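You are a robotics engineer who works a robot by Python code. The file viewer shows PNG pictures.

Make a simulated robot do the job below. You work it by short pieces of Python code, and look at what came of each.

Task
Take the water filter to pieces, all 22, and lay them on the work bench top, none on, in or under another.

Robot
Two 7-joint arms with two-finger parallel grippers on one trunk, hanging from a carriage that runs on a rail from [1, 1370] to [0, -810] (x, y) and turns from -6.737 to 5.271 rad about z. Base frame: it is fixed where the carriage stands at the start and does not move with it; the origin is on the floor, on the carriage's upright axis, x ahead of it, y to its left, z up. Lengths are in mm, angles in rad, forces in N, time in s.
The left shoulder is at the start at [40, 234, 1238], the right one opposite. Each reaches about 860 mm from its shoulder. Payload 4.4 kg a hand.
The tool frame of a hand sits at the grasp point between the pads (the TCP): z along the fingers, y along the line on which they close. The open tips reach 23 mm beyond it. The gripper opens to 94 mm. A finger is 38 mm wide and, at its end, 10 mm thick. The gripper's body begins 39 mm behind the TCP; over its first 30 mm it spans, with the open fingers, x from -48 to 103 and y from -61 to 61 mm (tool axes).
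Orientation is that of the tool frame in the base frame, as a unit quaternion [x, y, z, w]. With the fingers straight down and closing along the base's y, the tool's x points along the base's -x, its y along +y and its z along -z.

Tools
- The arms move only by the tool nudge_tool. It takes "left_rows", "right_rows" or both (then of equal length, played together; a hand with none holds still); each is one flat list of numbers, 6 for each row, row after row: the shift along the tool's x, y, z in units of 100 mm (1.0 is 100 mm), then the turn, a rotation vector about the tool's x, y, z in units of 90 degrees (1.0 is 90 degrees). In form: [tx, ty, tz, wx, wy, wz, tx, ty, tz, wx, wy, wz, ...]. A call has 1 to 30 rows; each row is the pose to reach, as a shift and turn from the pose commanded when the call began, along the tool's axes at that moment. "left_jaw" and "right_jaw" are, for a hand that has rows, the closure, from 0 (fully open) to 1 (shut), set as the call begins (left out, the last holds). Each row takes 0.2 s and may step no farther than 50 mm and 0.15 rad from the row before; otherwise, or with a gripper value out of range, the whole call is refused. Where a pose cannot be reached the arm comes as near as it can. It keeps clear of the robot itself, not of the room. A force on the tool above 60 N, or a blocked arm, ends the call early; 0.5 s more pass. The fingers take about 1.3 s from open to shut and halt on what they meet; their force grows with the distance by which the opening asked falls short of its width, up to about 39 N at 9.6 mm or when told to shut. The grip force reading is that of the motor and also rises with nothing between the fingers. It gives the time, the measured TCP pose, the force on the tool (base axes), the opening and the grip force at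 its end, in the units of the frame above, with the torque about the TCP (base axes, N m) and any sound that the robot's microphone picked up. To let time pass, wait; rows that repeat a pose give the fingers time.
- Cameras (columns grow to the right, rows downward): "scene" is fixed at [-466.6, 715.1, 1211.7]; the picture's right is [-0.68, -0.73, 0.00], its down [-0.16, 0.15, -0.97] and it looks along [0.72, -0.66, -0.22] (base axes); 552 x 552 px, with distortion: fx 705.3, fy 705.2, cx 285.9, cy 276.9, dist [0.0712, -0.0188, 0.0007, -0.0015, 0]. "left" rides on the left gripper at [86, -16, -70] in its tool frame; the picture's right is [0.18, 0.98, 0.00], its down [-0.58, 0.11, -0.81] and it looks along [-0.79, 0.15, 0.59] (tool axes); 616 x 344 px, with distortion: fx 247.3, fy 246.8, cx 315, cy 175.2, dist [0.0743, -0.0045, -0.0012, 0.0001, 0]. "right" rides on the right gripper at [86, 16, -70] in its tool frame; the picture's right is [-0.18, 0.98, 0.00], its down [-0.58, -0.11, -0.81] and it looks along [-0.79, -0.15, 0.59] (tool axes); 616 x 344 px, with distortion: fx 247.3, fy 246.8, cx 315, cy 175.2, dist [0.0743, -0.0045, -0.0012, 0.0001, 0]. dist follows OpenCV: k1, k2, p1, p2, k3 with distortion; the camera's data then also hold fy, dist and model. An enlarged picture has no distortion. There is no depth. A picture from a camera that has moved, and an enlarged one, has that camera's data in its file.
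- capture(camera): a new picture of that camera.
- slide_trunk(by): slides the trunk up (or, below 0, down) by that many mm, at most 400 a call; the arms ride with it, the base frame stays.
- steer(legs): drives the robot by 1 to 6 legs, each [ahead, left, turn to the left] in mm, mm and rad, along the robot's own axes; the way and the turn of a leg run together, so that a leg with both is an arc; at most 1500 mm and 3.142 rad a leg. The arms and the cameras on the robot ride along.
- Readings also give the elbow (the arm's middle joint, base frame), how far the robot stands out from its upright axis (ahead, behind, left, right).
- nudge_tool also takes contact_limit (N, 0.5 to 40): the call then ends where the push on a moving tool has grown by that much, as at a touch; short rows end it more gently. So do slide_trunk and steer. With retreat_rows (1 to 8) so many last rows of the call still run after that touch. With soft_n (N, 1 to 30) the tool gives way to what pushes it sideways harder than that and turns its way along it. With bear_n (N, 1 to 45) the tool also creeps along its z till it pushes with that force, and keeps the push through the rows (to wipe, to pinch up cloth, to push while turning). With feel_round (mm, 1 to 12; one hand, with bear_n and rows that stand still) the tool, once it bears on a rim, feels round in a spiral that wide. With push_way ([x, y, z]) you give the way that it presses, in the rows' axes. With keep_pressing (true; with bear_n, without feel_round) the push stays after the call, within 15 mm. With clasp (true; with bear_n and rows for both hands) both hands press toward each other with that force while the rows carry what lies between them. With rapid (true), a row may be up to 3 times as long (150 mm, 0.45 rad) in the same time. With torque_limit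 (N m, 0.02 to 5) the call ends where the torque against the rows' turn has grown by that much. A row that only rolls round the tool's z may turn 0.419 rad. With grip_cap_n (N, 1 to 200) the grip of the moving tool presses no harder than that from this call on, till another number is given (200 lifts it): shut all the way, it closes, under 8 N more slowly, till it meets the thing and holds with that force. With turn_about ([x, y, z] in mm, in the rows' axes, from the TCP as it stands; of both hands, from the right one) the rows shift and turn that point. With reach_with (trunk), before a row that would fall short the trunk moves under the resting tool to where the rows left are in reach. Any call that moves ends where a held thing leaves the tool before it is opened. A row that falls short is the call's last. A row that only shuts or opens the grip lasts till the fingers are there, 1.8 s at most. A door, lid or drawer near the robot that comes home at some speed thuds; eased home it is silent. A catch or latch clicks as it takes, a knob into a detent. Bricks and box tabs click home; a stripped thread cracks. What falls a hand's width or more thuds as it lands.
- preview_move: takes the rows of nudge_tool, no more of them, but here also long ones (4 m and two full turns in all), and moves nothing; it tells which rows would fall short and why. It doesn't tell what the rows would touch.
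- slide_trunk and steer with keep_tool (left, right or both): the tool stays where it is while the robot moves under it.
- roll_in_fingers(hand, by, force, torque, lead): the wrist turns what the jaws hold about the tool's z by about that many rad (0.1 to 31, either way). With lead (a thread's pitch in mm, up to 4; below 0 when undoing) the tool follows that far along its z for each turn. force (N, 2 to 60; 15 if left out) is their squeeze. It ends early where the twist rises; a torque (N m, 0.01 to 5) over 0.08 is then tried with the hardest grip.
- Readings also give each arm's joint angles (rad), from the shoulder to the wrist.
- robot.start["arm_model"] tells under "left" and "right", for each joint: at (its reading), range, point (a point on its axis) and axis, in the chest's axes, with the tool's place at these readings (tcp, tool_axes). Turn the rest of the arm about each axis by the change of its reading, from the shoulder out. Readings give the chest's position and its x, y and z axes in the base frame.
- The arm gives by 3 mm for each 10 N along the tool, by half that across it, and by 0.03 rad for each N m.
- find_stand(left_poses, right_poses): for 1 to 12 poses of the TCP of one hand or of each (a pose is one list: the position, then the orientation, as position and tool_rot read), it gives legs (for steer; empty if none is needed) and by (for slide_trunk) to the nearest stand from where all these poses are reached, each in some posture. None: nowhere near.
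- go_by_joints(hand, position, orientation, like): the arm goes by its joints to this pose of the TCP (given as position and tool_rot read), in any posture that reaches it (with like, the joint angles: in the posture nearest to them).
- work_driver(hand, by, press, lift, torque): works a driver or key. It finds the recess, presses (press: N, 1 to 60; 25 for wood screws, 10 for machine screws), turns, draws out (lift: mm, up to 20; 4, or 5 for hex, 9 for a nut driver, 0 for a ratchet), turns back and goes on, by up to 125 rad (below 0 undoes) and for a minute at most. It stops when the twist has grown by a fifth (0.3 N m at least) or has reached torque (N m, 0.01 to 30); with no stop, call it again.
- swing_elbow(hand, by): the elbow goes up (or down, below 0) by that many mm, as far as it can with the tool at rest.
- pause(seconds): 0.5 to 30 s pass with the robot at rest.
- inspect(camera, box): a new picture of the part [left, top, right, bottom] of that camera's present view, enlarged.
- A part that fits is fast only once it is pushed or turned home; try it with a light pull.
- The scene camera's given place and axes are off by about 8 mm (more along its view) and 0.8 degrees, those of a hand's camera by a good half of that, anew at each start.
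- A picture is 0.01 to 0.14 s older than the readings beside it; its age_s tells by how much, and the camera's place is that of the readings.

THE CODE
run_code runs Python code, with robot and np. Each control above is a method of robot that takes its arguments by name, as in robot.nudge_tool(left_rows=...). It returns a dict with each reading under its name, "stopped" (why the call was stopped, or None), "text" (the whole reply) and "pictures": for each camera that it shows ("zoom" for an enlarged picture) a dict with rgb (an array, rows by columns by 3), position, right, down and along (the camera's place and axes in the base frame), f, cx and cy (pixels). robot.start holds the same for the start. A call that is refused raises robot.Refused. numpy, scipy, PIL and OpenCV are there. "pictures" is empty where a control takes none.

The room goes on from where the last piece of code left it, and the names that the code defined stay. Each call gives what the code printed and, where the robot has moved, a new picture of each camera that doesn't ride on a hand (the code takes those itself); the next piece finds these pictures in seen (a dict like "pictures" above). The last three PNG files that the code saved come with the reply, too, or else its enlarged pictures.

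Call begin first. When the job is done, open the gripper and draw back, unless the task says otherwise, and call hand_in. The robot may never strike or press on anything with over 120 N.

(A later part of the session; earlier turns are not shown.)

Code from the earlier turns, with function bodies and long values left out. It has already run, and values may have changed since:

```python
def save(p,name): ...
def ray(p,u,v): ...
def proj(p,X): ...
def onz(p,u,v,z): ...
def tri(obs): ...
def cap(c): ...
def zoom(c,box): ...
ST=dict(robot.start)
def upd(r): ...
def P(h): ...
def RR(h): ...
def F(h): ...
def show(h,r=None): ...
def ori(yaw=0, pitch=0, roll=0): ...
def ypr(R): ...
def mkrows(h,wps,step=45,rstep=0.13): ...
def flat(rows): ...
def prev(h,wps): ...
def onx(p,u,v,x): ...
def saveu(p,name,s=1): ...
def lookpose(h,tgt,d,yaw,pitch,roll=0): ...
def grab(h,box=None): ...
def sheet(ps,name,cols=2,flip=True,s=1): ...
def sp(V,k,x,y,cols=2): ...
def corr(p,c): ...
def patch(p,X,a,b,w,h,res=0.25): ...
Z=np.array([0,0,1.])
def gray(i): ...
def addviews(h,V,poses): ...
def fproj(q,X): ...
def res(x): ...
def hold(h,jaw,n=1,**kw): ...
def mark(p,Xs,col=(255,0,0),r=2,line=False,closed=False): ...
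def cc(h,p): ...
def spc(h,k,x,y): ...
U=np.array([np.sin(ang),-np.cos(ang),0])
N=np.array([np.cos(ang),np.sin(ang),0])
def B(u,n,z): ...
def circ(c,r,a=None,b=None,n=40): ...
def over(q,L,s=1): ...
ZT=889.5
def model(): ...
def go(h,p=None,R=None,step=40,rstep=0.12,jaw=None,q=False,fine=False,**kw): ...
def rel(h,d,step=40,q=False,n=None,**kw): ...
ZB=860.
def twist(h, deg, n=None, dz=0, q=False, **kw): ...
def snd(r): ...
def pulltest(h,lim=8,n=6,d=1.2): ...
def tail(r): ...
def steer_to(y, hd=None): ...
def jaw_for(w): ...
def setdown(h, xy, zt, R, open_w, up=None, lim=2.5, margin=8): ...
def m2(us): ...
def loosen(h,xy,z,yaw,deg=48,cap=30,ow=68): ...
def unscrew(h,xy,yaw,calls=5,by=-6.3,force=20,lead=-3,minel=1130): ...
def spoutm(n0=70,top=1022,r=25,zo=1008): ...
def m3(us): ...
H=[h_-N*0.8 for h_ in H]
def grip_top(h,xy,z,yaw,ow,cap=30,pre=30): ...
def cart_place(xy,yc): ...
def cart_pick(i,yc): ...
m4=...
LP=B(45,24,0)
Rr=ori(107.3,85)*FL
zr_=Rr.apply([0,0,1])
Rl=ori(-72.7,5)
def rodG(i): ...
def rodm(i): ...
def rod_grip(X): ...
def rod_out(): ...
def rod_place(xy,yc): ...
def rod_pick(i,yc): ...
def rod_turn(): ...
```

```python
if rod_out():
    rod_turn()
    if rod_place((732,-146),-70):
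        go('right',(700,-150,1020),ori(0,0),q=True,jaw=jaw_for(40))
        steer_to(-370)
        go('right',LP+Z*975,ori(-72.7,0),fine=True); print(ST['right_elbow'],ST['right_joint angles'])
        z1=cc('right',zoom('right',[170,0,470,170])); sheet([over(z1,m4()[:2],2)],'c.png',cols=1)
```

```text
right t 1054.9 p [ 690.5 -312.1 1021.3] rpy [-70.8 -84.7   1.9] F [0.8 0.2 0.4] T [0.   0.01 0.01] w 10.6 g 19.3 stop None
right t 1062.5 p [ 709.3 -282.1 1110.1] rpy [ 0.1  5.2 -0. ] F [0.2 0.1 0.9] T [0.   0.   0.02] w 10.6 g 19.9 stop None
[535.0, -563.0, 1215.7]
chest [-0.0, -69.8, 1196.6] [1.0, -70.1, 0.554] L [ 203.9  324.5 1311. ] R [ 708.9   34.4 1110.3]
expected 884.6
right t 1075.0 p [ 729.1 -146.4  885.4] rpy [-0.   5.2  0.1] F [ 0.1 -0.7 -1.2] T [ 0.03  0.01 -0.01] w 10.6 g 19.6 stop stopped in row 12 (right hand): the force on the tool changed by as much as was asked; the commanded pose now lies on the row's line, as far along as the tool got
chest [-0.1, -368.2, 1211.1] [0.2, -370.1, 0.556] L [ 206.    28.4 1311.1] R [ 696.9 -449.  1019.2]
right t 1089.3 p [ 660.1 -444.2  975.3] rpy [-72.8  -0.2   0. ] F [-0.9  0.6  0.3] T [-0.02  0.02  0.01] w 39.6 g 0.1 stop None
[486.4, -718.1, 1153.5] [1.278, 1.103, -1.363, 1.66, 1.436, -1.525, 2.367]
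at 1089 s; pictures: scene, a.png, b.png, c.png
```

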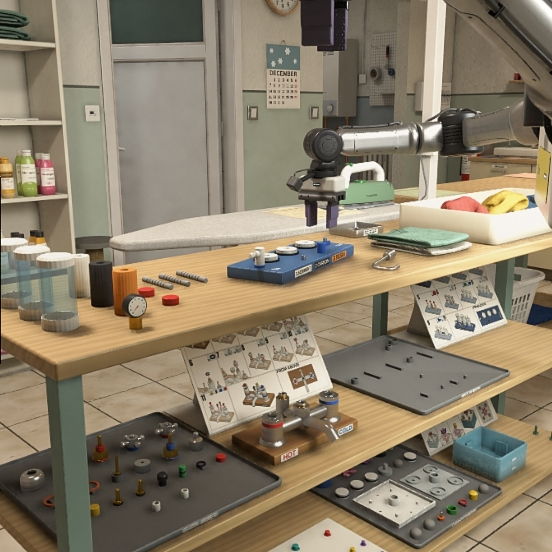

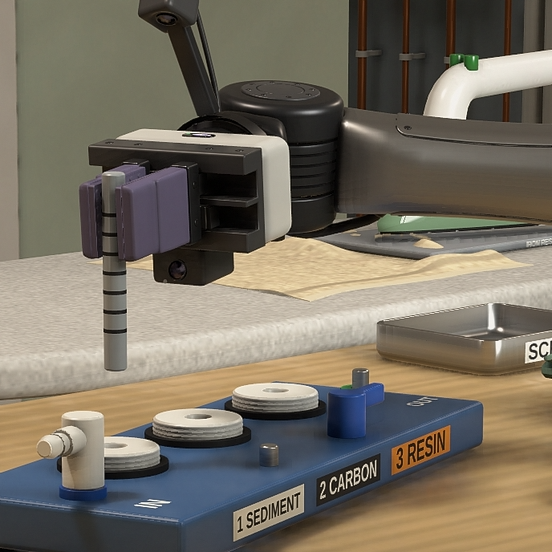

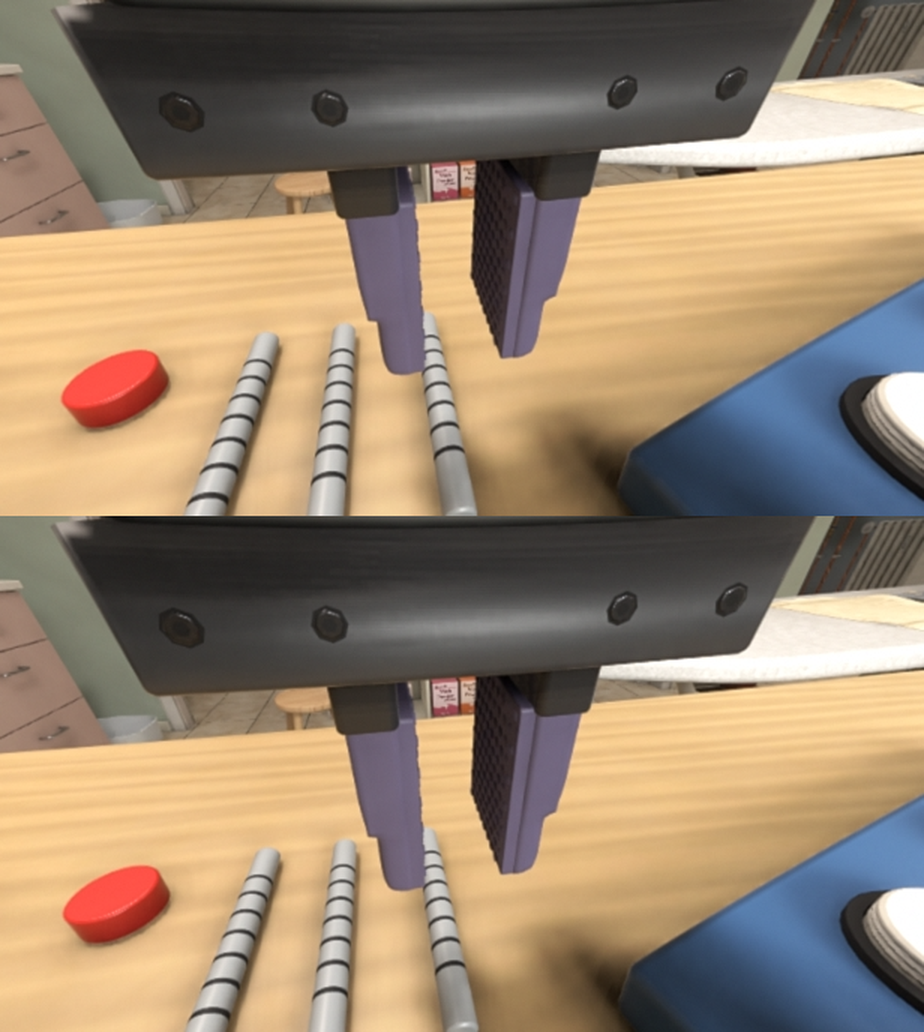

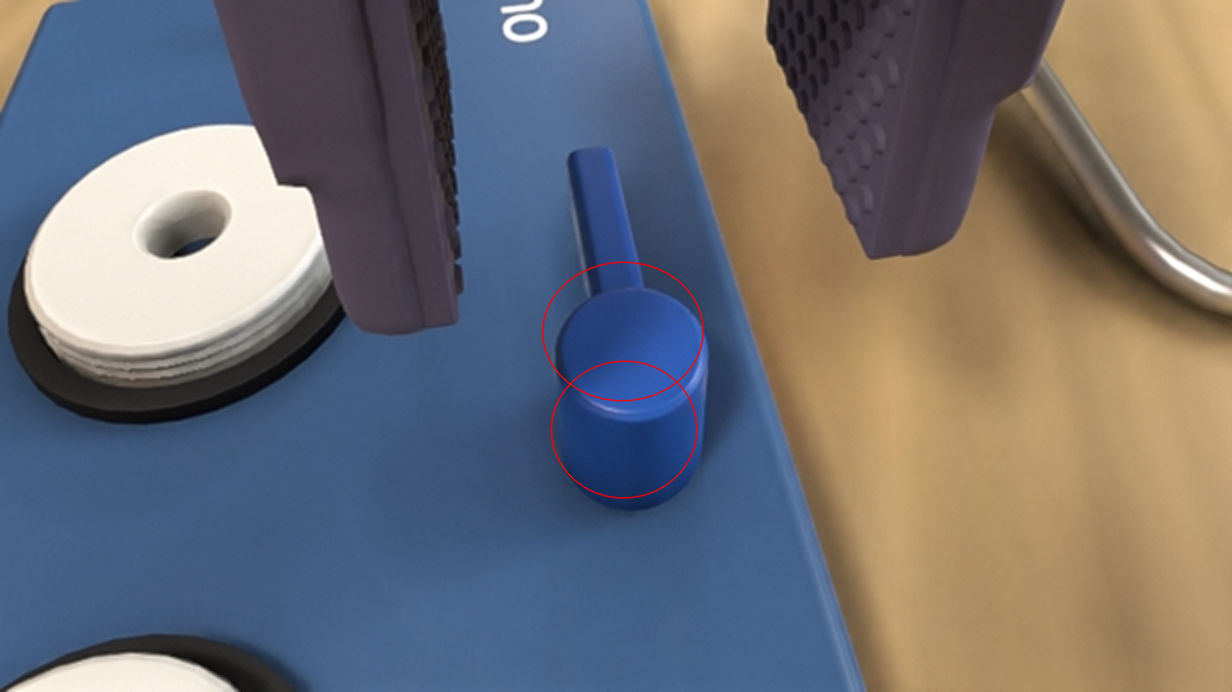

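```python
LP=B(44,23.3,0)
if grip_top('right',LP,918,-72.7,40,cap=25,pre=35):
    print(pulltest('right',lim=11,n=10,d=1.0)); show('right')
save(zoom('scene',[260,190,370,300]),'a.png'); saveu(cap('right'),'b.png',1.5)
```

```text
right t 1096.1 p [ 661.9 -445.4  918.4] rpy [-73.2   0.1  -0.3] F [ 3.  -0.4  0.8] T [0.02 0.06 0.02] w 20.2 g 22.6 stop None
  z 918.4 F [ 3.3  0.1 -0.3]
  z 918.4 F [ 4.6  0.  -3. ]
   >> heard: pop
  z 923.6 F [ 0.5  0.1 -0.2]
  z 923.5 F [-0.6 -1.1 -0.4]
  z 925.3 F [-0.2 -0.2 -0.5]
  z 924.0 F [-0.1  0.7 -0.1]
  z 926.2 F [-0.1  0.2  0.1]
  z 927.3 F [ 0.1  0.  -0.4]
  z 928.2 F [ 0.  -0.3  0.9]
  z 928.2 F [0.2 0.3 0.1]
(True, 10.0)
right t 1101.6 p [ 661.4 -445.5  928.2] rpy [-73.2   0.2  -0.4] F [0.2 0.3 0.1] T [-0.07 -0.01  0.08] w 20.2 g 22.8 stop None
at 1102 s; pictures: scene, a.png, b.png
```

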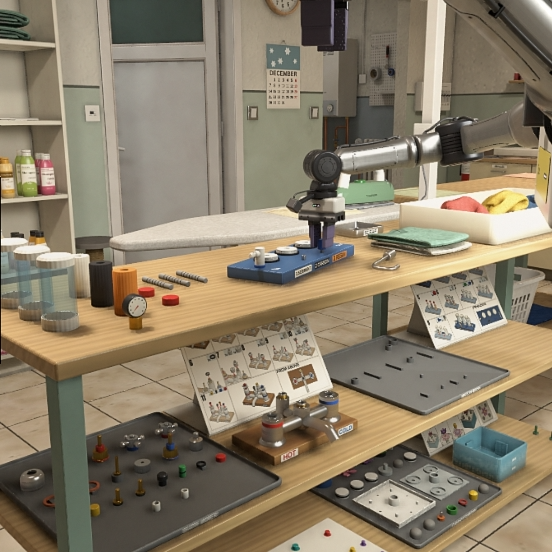

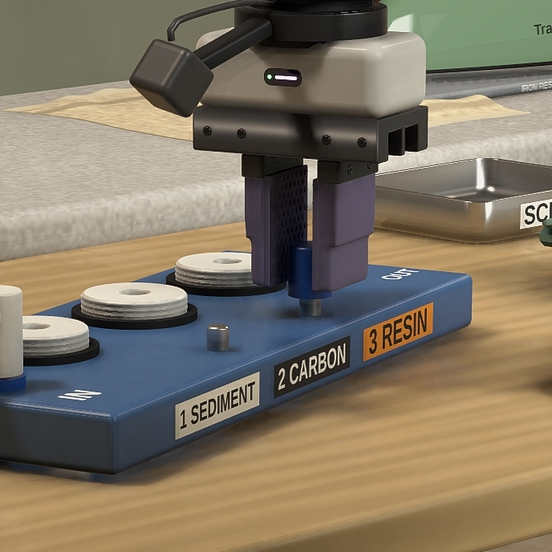

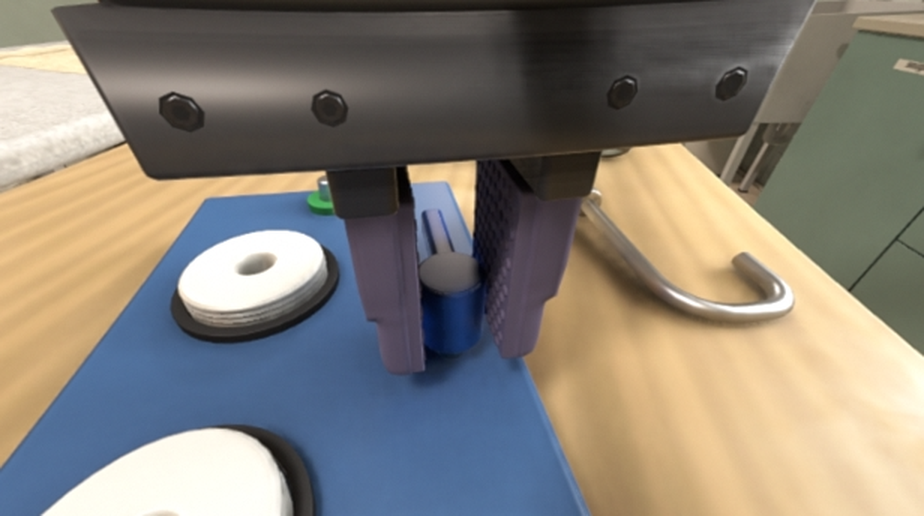

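```python
r=rel('right',(0,0,25),step=4,contact_limit=4); snd(r)
go('right',(640,-430,1020),ori(0,0),q=True,step=25)
steer_to(50)
setdown('right',(525,20),ZB+28.4,ori(0,0),40,up=70); print(ST['right_elbow'])
saveu(cap('right'),'b.png',1.5)
go('right',(560,-20,1020),ori(0,0),q=True)
steer_to(-200)
EP=B(-155.5,69.8,0)
go('right',EP+Z*985,ori(-72.7,0),fine=True,jaw=jaw_for(42)); print(ST['right_elbow'],ST['right_joint angles'])
z1=cc('right',zoom('right',[170,0,470,170])); sheet([over(z1,[circ(EP+Z*931,11),circ(EP+Z*895,12)],2)],'c.png',cols=1)
```

```text
right t 1103.4 p [ 661.2 -445.3  952.5] rpy [-73.2   0.1  -0.3] F [-0.4  0.5 -0.7] T [ 0.01 -0.01  0.01] w 20.2 g 23.1 stop None
chest [-0.7, 46.0, 1202.8] [1.7, 45.0, 0.555] L [ 206.   440.6 1310.5] R [ 640.6  -15.5 1022.5]
expected 888.4
right t 1115.9 p [526.4  20.2 889.1] rpy [-0.3  0.3 -0.3] F [-1.2  0.   0.8] T [-0.02  0.    0.03] w 20.2 g 22.2 stop stopped in row 10 (right hand): the force on the tool changed by as much as was asked; the commanded pose now lies on the row's line, as far along as the tool got
[487.7, -304.2, 1139.0]
chest [0.6, -199.4, 1203.5] [0.2, -198.6, 0.554] L [ 206.3  195.  1310.7] R [ 558.9 -264.1 1020.4]
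right t 1125.9 p [ 646.3 -238.   984.6] rpy [-72.8  -0.    0. ] F [-0.7  0.3  0.4] T [0.   0.01 0.  ] w 42.2 g 0.1 stop None
[496.4, -529.3, 1144.6] [1.257, 1.035, -1.295, 1.695, 1.415, -1.592, 2.457]
at 1126 s; pictures: scene, b.png, c.png
```

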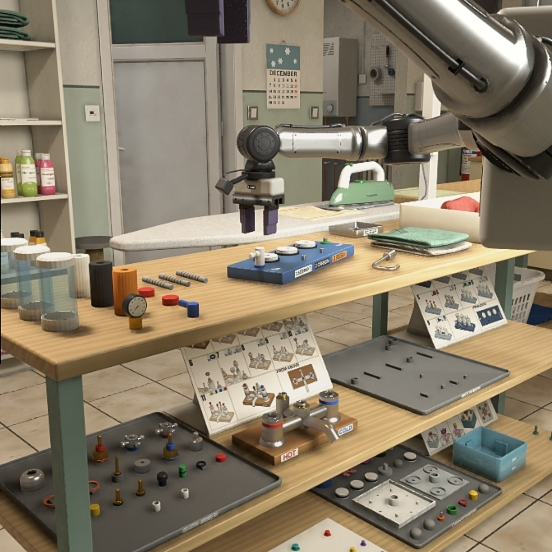

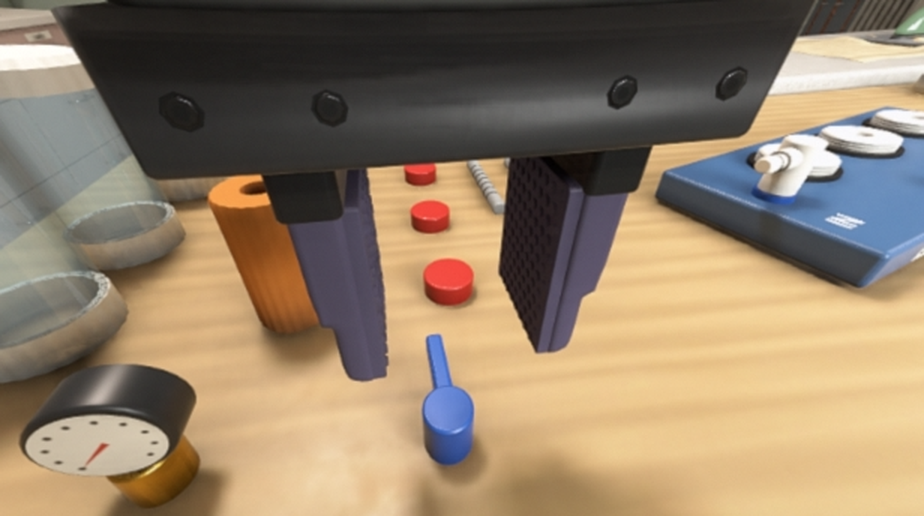

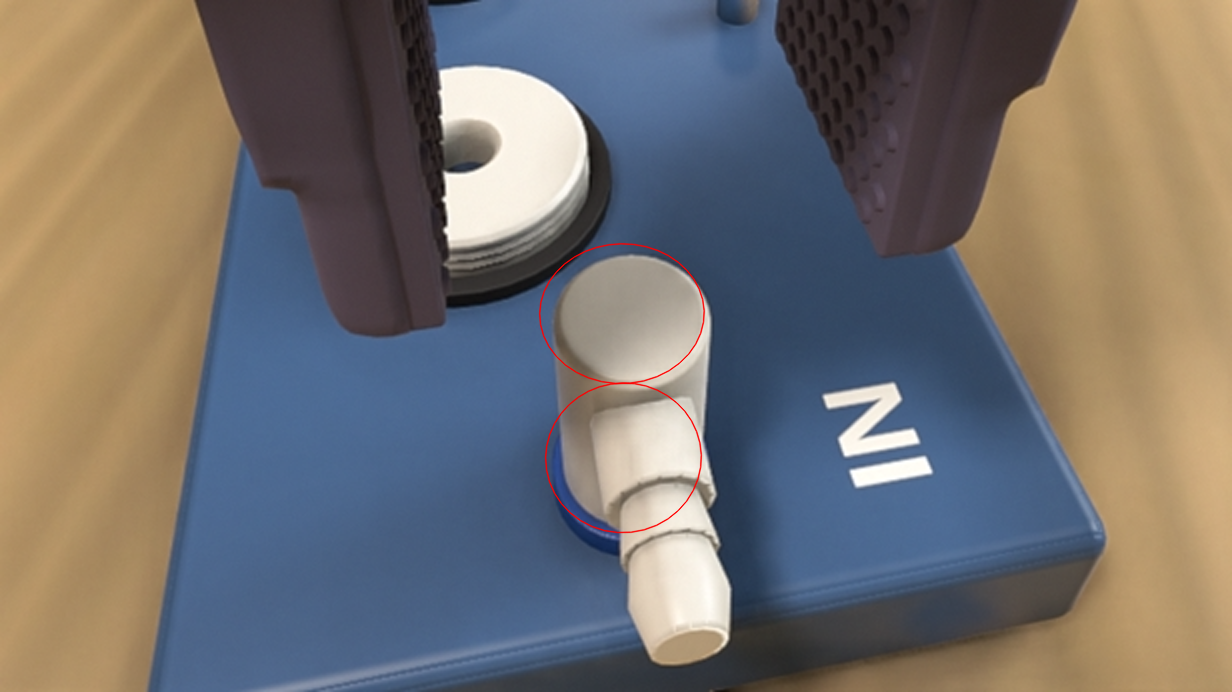

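```python
if grip_top('right',EP,926,-72.7,42,cap=25,pre=35):
    print(pulltest('right',lim=12,n=9,d=1.0)); show('right')
save(zoom('scene',[215,190,325,300]),'a.png'); saveu(cap('right'),'b.png',1.5)
```

```text
right t 1132.5 p [ 645.7 -240.3  925.8] rpy [-72.7  -0.2  -0.1] F [ 0.1  0.6 -0.2] T [0.02 0.   0.  ] w 20.1 g 22.9 stop None
  z 925.8 F [ 0.3 -0.3 -2.2]
  z 925.8 F [ 2.5  0.6 -5.3]
  z 925.8 F [ 0.7  0.9 -5.8]
  z 925.8 F [ 1.5 -1.1 -9.5]
  z 925.8 F [  0.1   0.6 -11.7]
   >> heard: pop
  z 932.8 F [-1.  -0.8  1.2]
  z 931.9 F [-0.7  0.7 -0.1]
  z 933.9 F [ 0.3 -0.2  0.2]
  z 936.6 F [ 0.6  0.4 -0.7]
(True, 9.0)
right t 1137.2 p [ 645.9 -240.2  936.6] rpy [-72.7  -0.2  -0.1] F [ 0.6  0.4 -0.7] T [0.   0.02 0.  ] w 20.1 g 22.6 stop None
at 1137 s; pictures: scene, a.png, b.png
```

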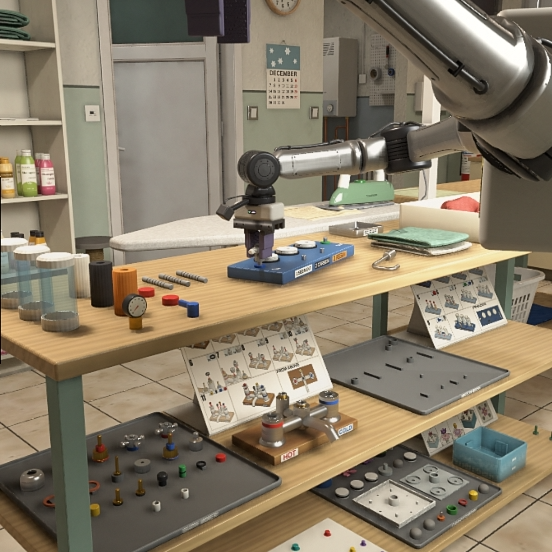

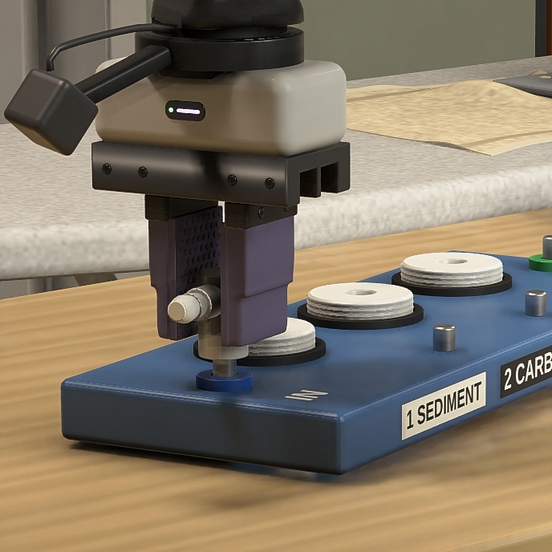

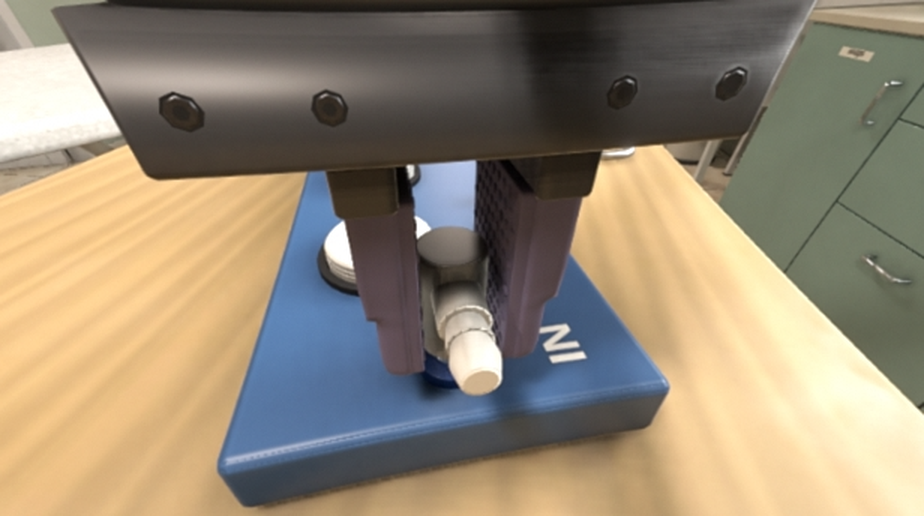

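```python
r=rel('right',(0,0,25),step=4,contact_limit=4); snd(r)
go('right',(620,-230,1020),ori(0,0),q=True,step=25)
steer_to(-30)
setdown('right',(545,-60),ZB+30.8,ori(0,0),40,up=70); print(ST['right_elbow'])
saveu(cap('right'),'b.png',1.5)
go('right',(580,-80,1010),ori(0,0),q=True)
steer_to(-200)
def grip_flat(h,xy,yaw,ow,cap=15,back=0.3):
    go(h,xy+Z*950,ori(yaw,0),jaw=jaw_for(ow),fine=True,q=True)
    r=go(h,xy+Z*918,ori(yaw,0),step=6,contact_limit=3,fine=True,q=True)
    if r['stopped']: return False
    r=rel(h,(0,0,-10),step=0.7,contact_limit=2.5,q=True); show(h)
    if not r['stopped'] or P(h)[2]>914.8: print('odd touch'); return False
    if back: rel(h,(0,0,back),q=True)
    hold(h,1,grip_cap_n=cap); upd(robot.pause(seconds=0.5)); show(h); return True
EP=np.array([645.9,-240.0,0])
if grip_flat('right',EP,17.3,38):
    print(pulltest('right',lim=10,n=6,d=1.0)); show('right')
save(zoom('scene',[225,215,305,295]),'a.png'); saveu(zoom('right',[220,90,420,200]),'c.png',1.5)
```

```text
right t 1139.0 p [ 645.  -240.   960.3] rpy [-72.7  -0.3  -0. ] F [ 0.  -0.7 -0.3] T [0. 0. 0.] w 20.1 g 22.5 stop None
chest [-0.0, -29.0, 1204.8] [0.2, -28.0, 0.548] L [ 206.   364.8 1311. ] R [ 619.6  -60.3 1018.3]
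expected 890.8
right t 1151.6 p [543.5 -60.5 891.7] rpy [-0.1  0.  -0.1] F [-0.5 -0.1 -0.4] T [0.03 0.02 0.02] w 20.1 g 23.1 stop stopped in row 10 (right hand): the force on the tool changed by as much as was asked; the commanded pose now lies on the row's line, as far along as the tool got
[483.1, -383.4, 1134.3]
chest [0.2, -199.5, 1203.5] [-3.0, -199.7, 0.549] L [ 206.5  194.8 1311.3] R [ 582.3 -250.1 1013. ]
right t 1166.1 p [ 645.5 -240.7  912.4] rpy [17.4  0.1  0.1] F [-0.5 -0.4  0. ] T [-0.03  0.01 -0.01] w 37.9 g 0.0 stop stopped in row 11 (right hand): the force on the tool changed by as much as was asked; the commanded pose now lies on the row's line, as far along as the tool got
right t 1168.4 p [ 646.7 -240.8  913.4] rpy [17.4  0.1  0.1] F [-0.2  1.  -0.1] T [-0.02 -0.02 -0.03] w 23.2 g 13.8 stop None
  z 913.8 F [-0.5 -0.3  0.6]
  z 915.0 F [-0.3 -0.4  0.7]
  z 915.9 F [ 0.1  0.6 -0.5]
  z 917.1 F [ 0.2 -0.3  0. ]
  z 919.2 F [-0.3 -0.4 -0.7]
  z 919.3 F [ 1.4 -0.9 -0.2]
(True, 6.0)
right t 1171.4 p [ 645.3 -239.8  919.3] rpy [17.4  0.1  0.1] F [ 1.4 -0.9 -0.2] T [-0.03 -0.04 -0.02] w 23.2 g 14.3 stop None
at 1171 s; pictures: scene, b.png, a.png, c.png
```

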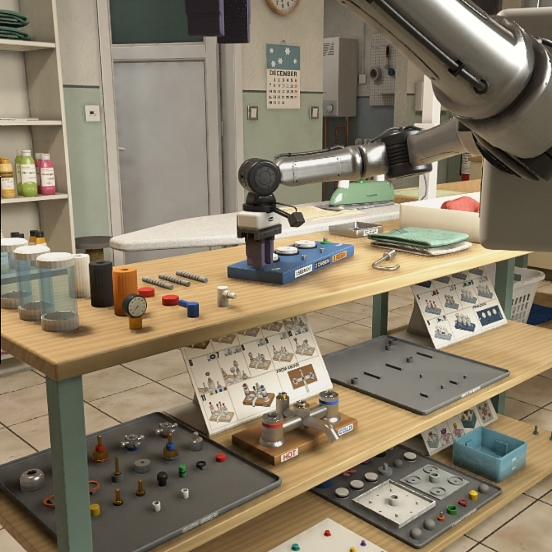

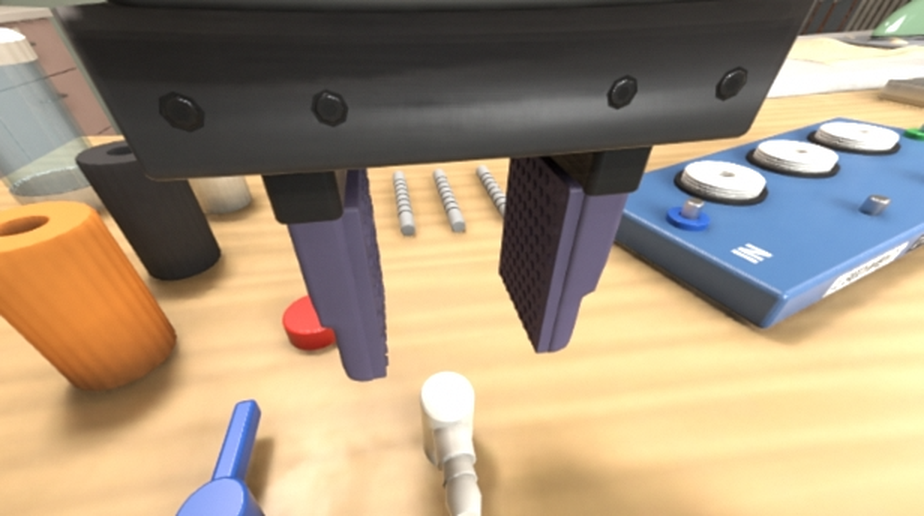

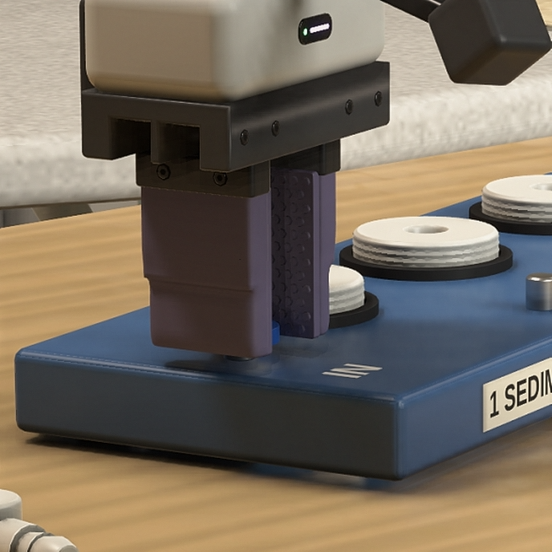

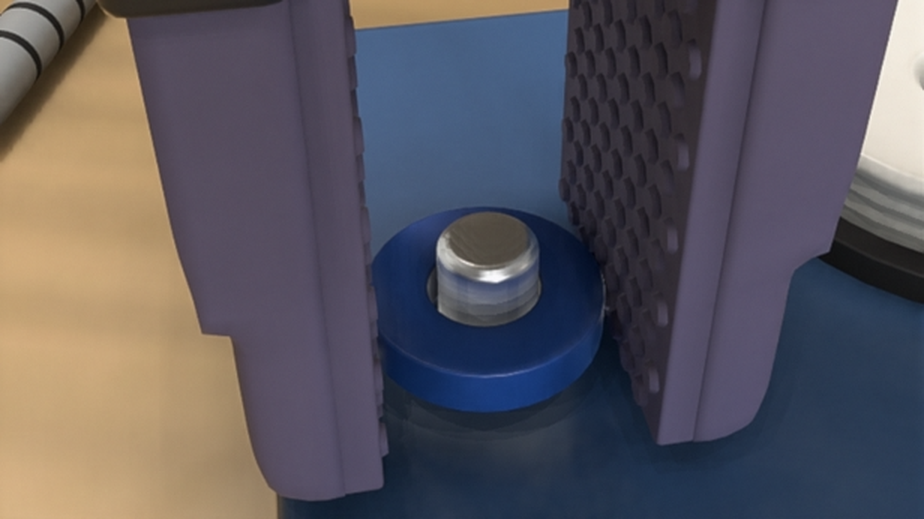

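```python
r=rel('right',(0,0,22),step=3,contact_limit=3); snd(r)
saveu(zoom('right',[220,60,420,200]),'a.png',1.2)
go('right',(640,-230,1000),ori(0,0),q=True,step=25)
steer_to(-60)
setdown('right',(640,-70),883.6,ori(0,0),38,up=60); print(ST['right_elbow'])
saveu(cap('right'),'b.png',1.5)
go('right',(700,-150,1000),ori(17.3,0),q=True)
steer_to(-460)
GC=B(155,70,0)
if grip_flat('right',GC,17.3,38):
    print(pulltest('right',lim=10,n=6,d=1.0)); show('right')
saveu(zoom('right',[220,90,420,200]),'c.png',1.5)
```

```text
right t 1172.4 p [ 645.5 -242.2  920.6] rpy [17.4  0.1 -0. ] F [ 3.  -1.1 -0.5] T [-0.02 -0.01 -0.02] w 23.2 g 14.2 stop stopped in row 2 (right hand): the force on the tool changed by as much as was asked; the commanded pose now lies on the row's line, as far along as the tool got
chest [-0.0, -60.2, 1202.1] [-0.9, -58.1, 0.552] L [ 207.2  334.7 1310.7] R [639.7 -90.1 998.4]
expected 883.6
right t 1182.8 p [639.9 -71.7 882.9] rpy [-0.5 -0.2 -0.1] F [-0.1 -1.  -0.3] T [-0.01  0.    0.  ] w 23.2 g 13.8 stop stopped in row 10 (right hand): the force on the tool changed by as much as was asked; the commanded pose now lies on the row's line, as far along as the tool got
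[496.9, -365.6, 1117.6]
chest [0.9, -455.4, 1202.1] [0.9, -455.2, 0.557] L [ 203.6  -60.  1312.1] R [ 700.2 -541.3 1000.2]
right t 1196.7 p [ 738.3 -537.6  912.7] rpy [17.4  0.1 -0. ] F [0.  0.3 0.3] T [-0.02  0.04 -0.02] w 38.3 g 0.1 stop stopped in row 13 (right hand): the force on the tool changed by as much as was asked; the commanded pose now lies on the row's line, as far along as the tool got
right t 1199.2 p [ 738.1 -536.7  913.4] rpy [17.4  0.4  0.1] F [ 0.1 -0.4 -1.1] T [0.02 0.01 0.02] w 23.1 g 13.4 stop None
  z 913.6 F [ 0.2 -0.1 -0.2]
  z 915.9 F [-0.4 -0.6 -0.5]
  z 916.0 F [ 0.5 -0.3  0.7]
  z 918.3 F [ 0.4 -0.3  0.5]
  z 917.7 F [0.1 0.6 0.3]
  z 919.1 F [0.3 0.  0.4]
(True, 6.0)
right t 1202.2 p [ 739.3 -536.1  919.1] rpy [17.4  0.4  0.1] F [0.3 0.  0.4] T [ 0.03 -0.01  0.03] w 23.1 g 13.7 stop None
at 1202 s; pictures: scene, a.png, b.png, c.png
```

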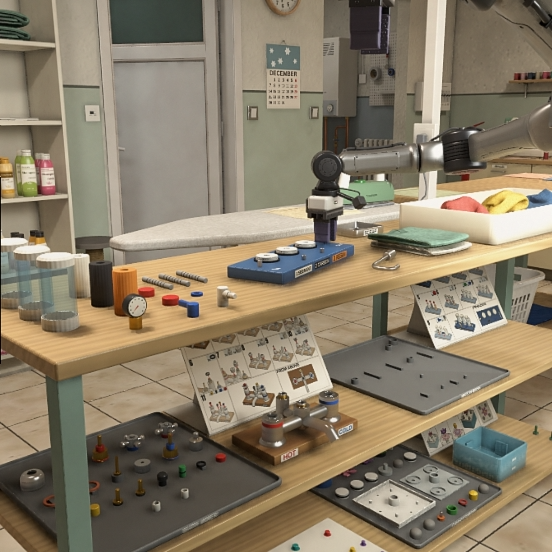

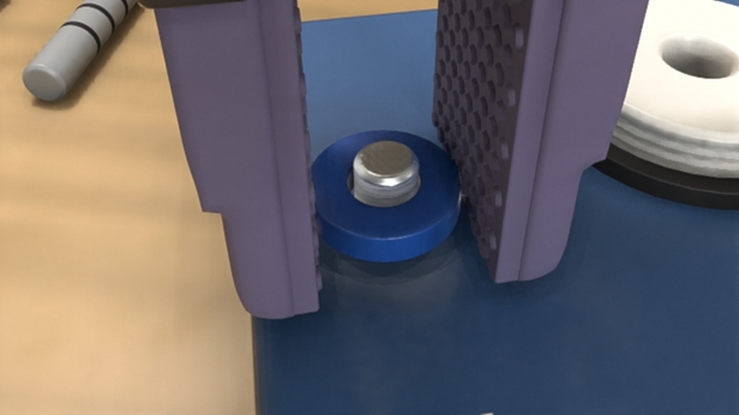

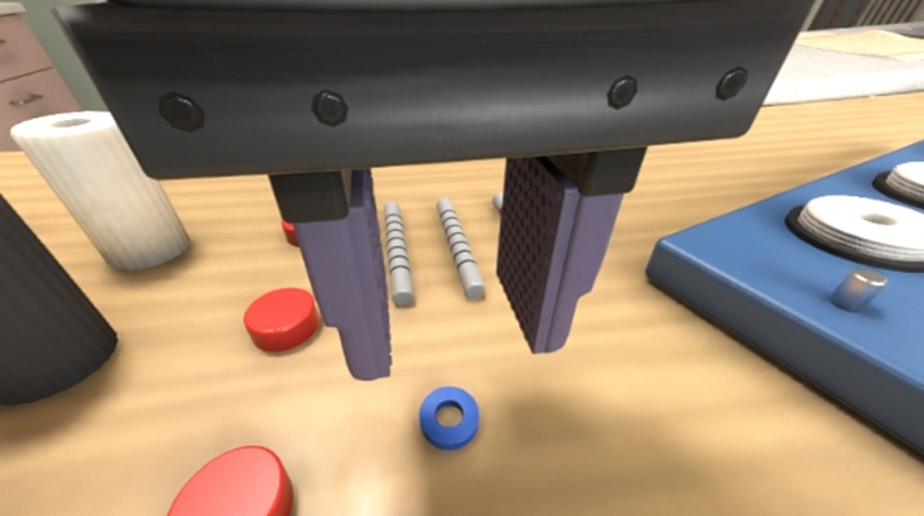

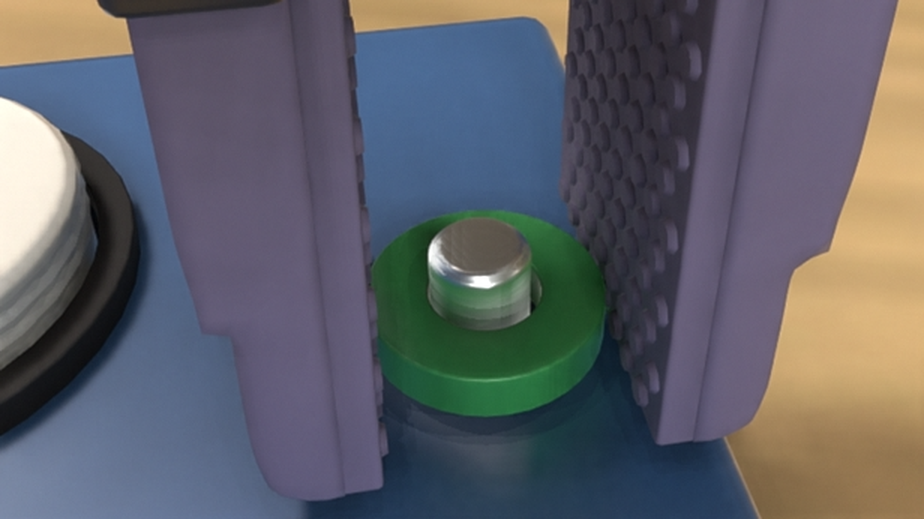

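```python
r=rel('right',(0,0,22),step=3,contact_limit=6); snd(r)
if not r['stopped']:
    go('right',(700,-520,1000),ori(0,0),q=True,step=25)
    steer_to(-120)
    setdown('right',(640,-135),883.4,ori(0,0),38,up=60); print(ST['right_elbow'])
    saveu(cap('right'),'b.png',1.5)
    go('right',(660,-170,1000),ori(17.3,0),q=True)
    steer_to(-260)
    go('right',H[0]+Z*965-N*20,ori(17.3,0),fine=True,jaw=jaw_for(74))
    z1=cc('right',zoom('right',[190,20,450,170])); sheet([over(z1,[circ(H[0]+Z*893,29.5),circ(H[0]+Z*902,24.5),circ(H[0]+Z*ZT,29.5)],2)],'c.png',cols=1)
```

```text
right t 1204.3 p [ 738.  -536.1  941.8] rpy [17.4  0.4  0.1] F [-0.3  0.9  0. ] T [-0.02  0.02  0.01] w 23.1 g 13.7 stop None
chest [0.1, -122.7, 1202.2] [1.4, -124.9, 0.553] L [ 205.6  272.1 1311.8] R [ 699.5 -190.3  999.9]
expected 883.4
right t 1214.8 p [ 640.9 -135.6  883.7] rpy [0.1 0.  0.1] F [ 0.2 -0.7 -0.5] T [-0.03  0.    0.01] w 23.1 g 13.7 stop stopped in row 12 (right hand): the force on the tool changed by as much as was asked; the commanded pose now lies on the row's line, as far along as the tool got
[501.0, -430.2, 1105.8]
chest [0.2, -260.6, 1200.7] [-2.6, -256.4, 0.559] L [ 204.8  135.6 1311.9] R [ 661.  -306.6 1001.1]
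right t 1222.3 p [ 668.  -301.9  964.7] rpy [17.4  0.   0.1] F [-0.6 -0.7 -0.2] T [0.02 0.04 0.04] w 74.0 g 0.0 stop None
at 1222 s; pictures: scene, b.png, c.png
```

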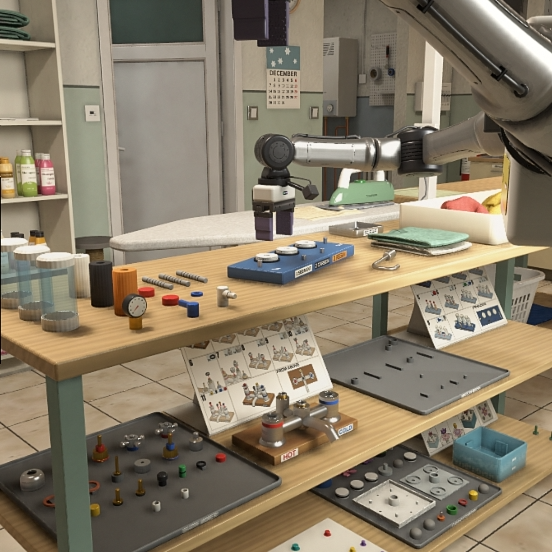

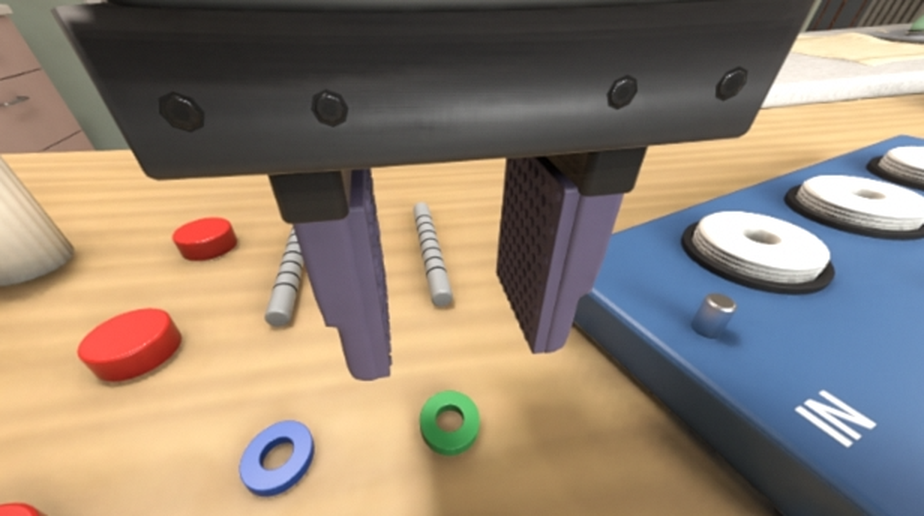

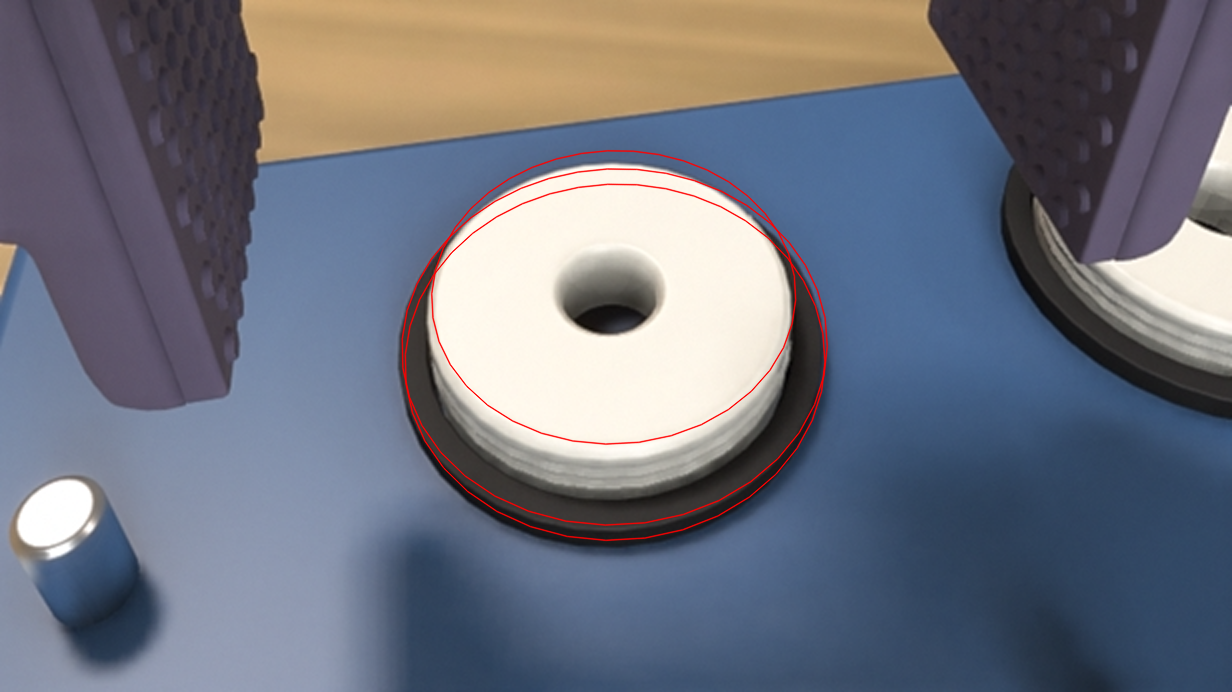

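```python
H[0]=H[0]-U*0.3-N*0.3
if grip_flat('right',H[0],17.3,70,cap=14,back=0):
    saveu(zoom('right',[190,70,450,215]),'b.png',1.5)
    print(pulltest('right',lim=8,n=6,d=1.0)); show('right')
saveu(zoom('right',[190,70,450,215]),'c.png',1.5); save(zoom('scene',[230,215,310,295]),'a.png')
```

```text
right t 1229.1 p [ 686.1 -296.5  912.9] rpy [16.9 -0.3 -0.3] F [ 0.4 -0.2  0.4] T [ 0.04  0.04 -0.03] w 70.1 g 0.0 stop stopped in row 9 (right hand): the force on the tool changed by as much as was asked; the commanded pose now lies on the row's line, as far along as the tool got
right t 1231.5 p [ 686.1 -296.4  912.9] rpy [16.9 -0.3 -0.3] F [0.8 0.8 0.2] T [0.01 0.01 0.01] w 57.6 g 11.6 stop None
  z 914.2 F [-0.3 -0.3 -0.3]
  z 914.6 F [ 0.2  1.  -0.5]
  z 915.5 F [0.4 0.4 0.1]
  z 917.1 F [-0.2 -0.9  0. ]
  z 917.2 F [-1.5 -0.4  0.1]
  z 918.4 F [ 0.  -0.3 -0.1]
(True, 6.0)
right t 1234.5 p [ 686.7 -296.3  918.4] rpy [16.9 -0.3 -0.3] F [ 0.  -0.3 -0.1] T [ 0.01 -0.05 -0.02] w 57.6 g 11.6 stop None
at 1235 s; pictures: scene, b.png, c.png, a.png
```

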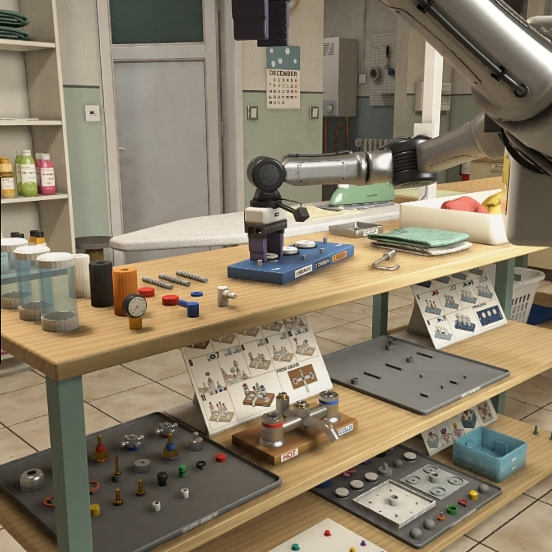

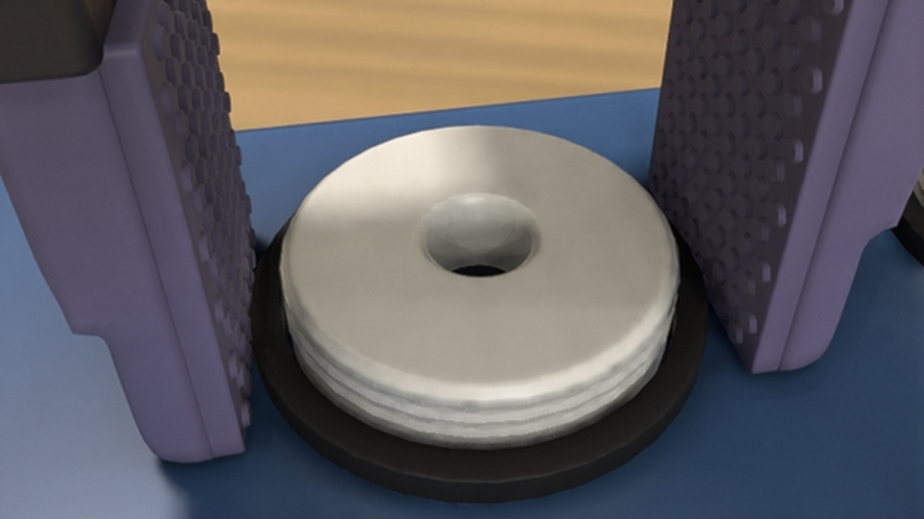

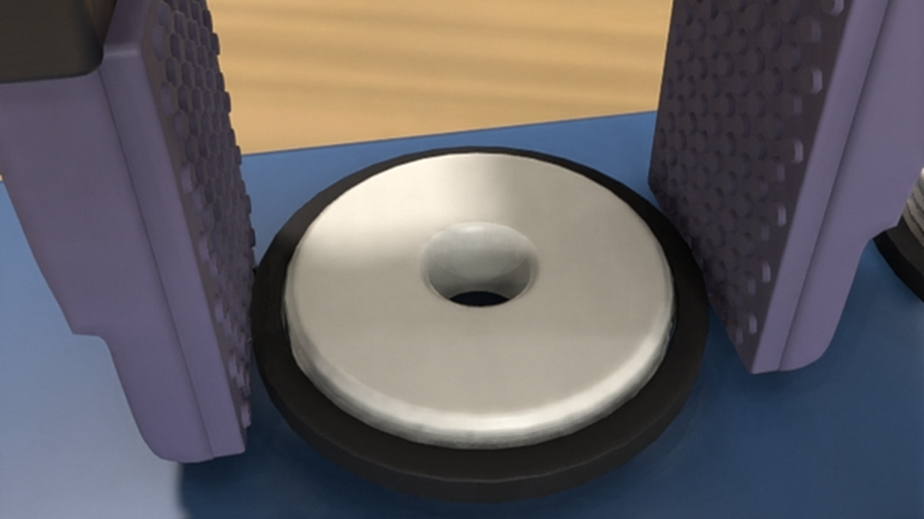

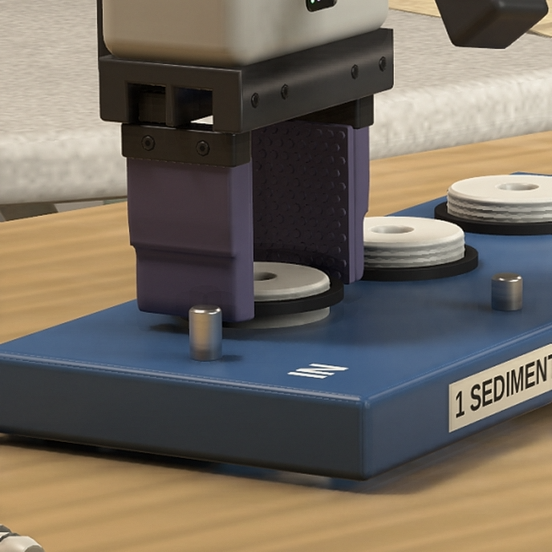

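```python
def ring_place(xy,yc):
    r=rel('right',(0,0,20),step=2.5,contact_limit=6); snd(r)
    if r['stopped'] or ST['right_width']<50: return False
    rel('right',(0,0,20),step=10,q=True)
    saveu(zoom('right',[190,50,450,215]),'a.png',1.2)
    if yc is not None: steer_to(yc)
    if ST['right_width']<50: return False
    ok=setdown('right',xy,883.1,ori(10,0),70,up=70)
    saveu(cap('right'),'b.png',1.5); return ok
def ring_pick(i,yc):
    steer_to(yc)
    go('right',H[i]+Z*965,ori(17.3,0),q=True)
    if grip_flat('right',H[i],17.3,70,cap=14,back=0):
        print(pulltest('right',lim=8,n=5,d=1.0)); show('right')
    saveu(zoom('right',[190,70,450,215]),'c.png',1.5)
if ring_place((530,-155),-180):
    go('right',(560,-200,990),q=True); ring_pick(1,-330)
```

```text
right t 1236.5 p [ 686.  -295.3  939.9] rpy [16.9 -0.3 -0.3] F [ 0.5 -0.2  0.5] T [-0.04 -0.03 -0.04] w 57.6 g 10.8 stop None
chest [0.1, -179.8, 1201.7] [-1.8, -178.0, 0.56] L [ 206.4  215.6 1312.4] R [ 687.1 -215.6  959.3]
expected 883.1
right t 1247.5 p [ 529.2 -153.2  882.5] rpy [10.2 -0.   0. ] F [-0.5  0.   0.5] T [-0.01  0.   -0.04] w 57.6 g 11.1 stop stopped in row 13 (right hand): the force on the tool changed by as much as was asked; the commanded pose now lies on the row's line, as far along as the tool got
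chest [-0.6, -328.9, 1200.0] [2.0, -332.2, 0.561] L [ 205.3   66.2 1311.9] R [ 560.3 -351.2  988.5]
right t 1261.8 p [ 713.4 -382.6  913. ] rpy [17.2 -0.   0. ] F [-0.8  0.  -0.5] T [-0.01  0.    0.03] w 69.7 g 0.1 stop stopped in row 12 (right hand): the force on the tool changed by as much as was asked; the commanded pose now lies on the row's line, as far along as the tool got
right t 1263.9 p [ 713.4 -382.8  913. ] rpy [17.2 -0.   0. ] F [ 0.3  0.4 -0.2] T [ 0.01 -0.01  0.  ] w 58.1 g 11.3 stop None
  z 913.2 F [ 0.1  0.8 -0.4]
  z 915.4 F [-0.5  0.3 -0.6]
  z 915.5 F [ 0.1 -0.5  0.5]
  z 916.4 F [0.2 0.7 0.1]
  z 917.2 F [ 0.6 -0.6  0.2]
(True, 5.0)
right t 1266.3 p [ 712.4 -381.2  917.2] rpy [17.2 -0.   0. ] F [ 0.6 -0.6  0.2] T [ 0.01 -0.01  0.02] w 58.1 g 11.3 stop None
at 1266 s; pictures: scene, a.png, b.png, c.png
```

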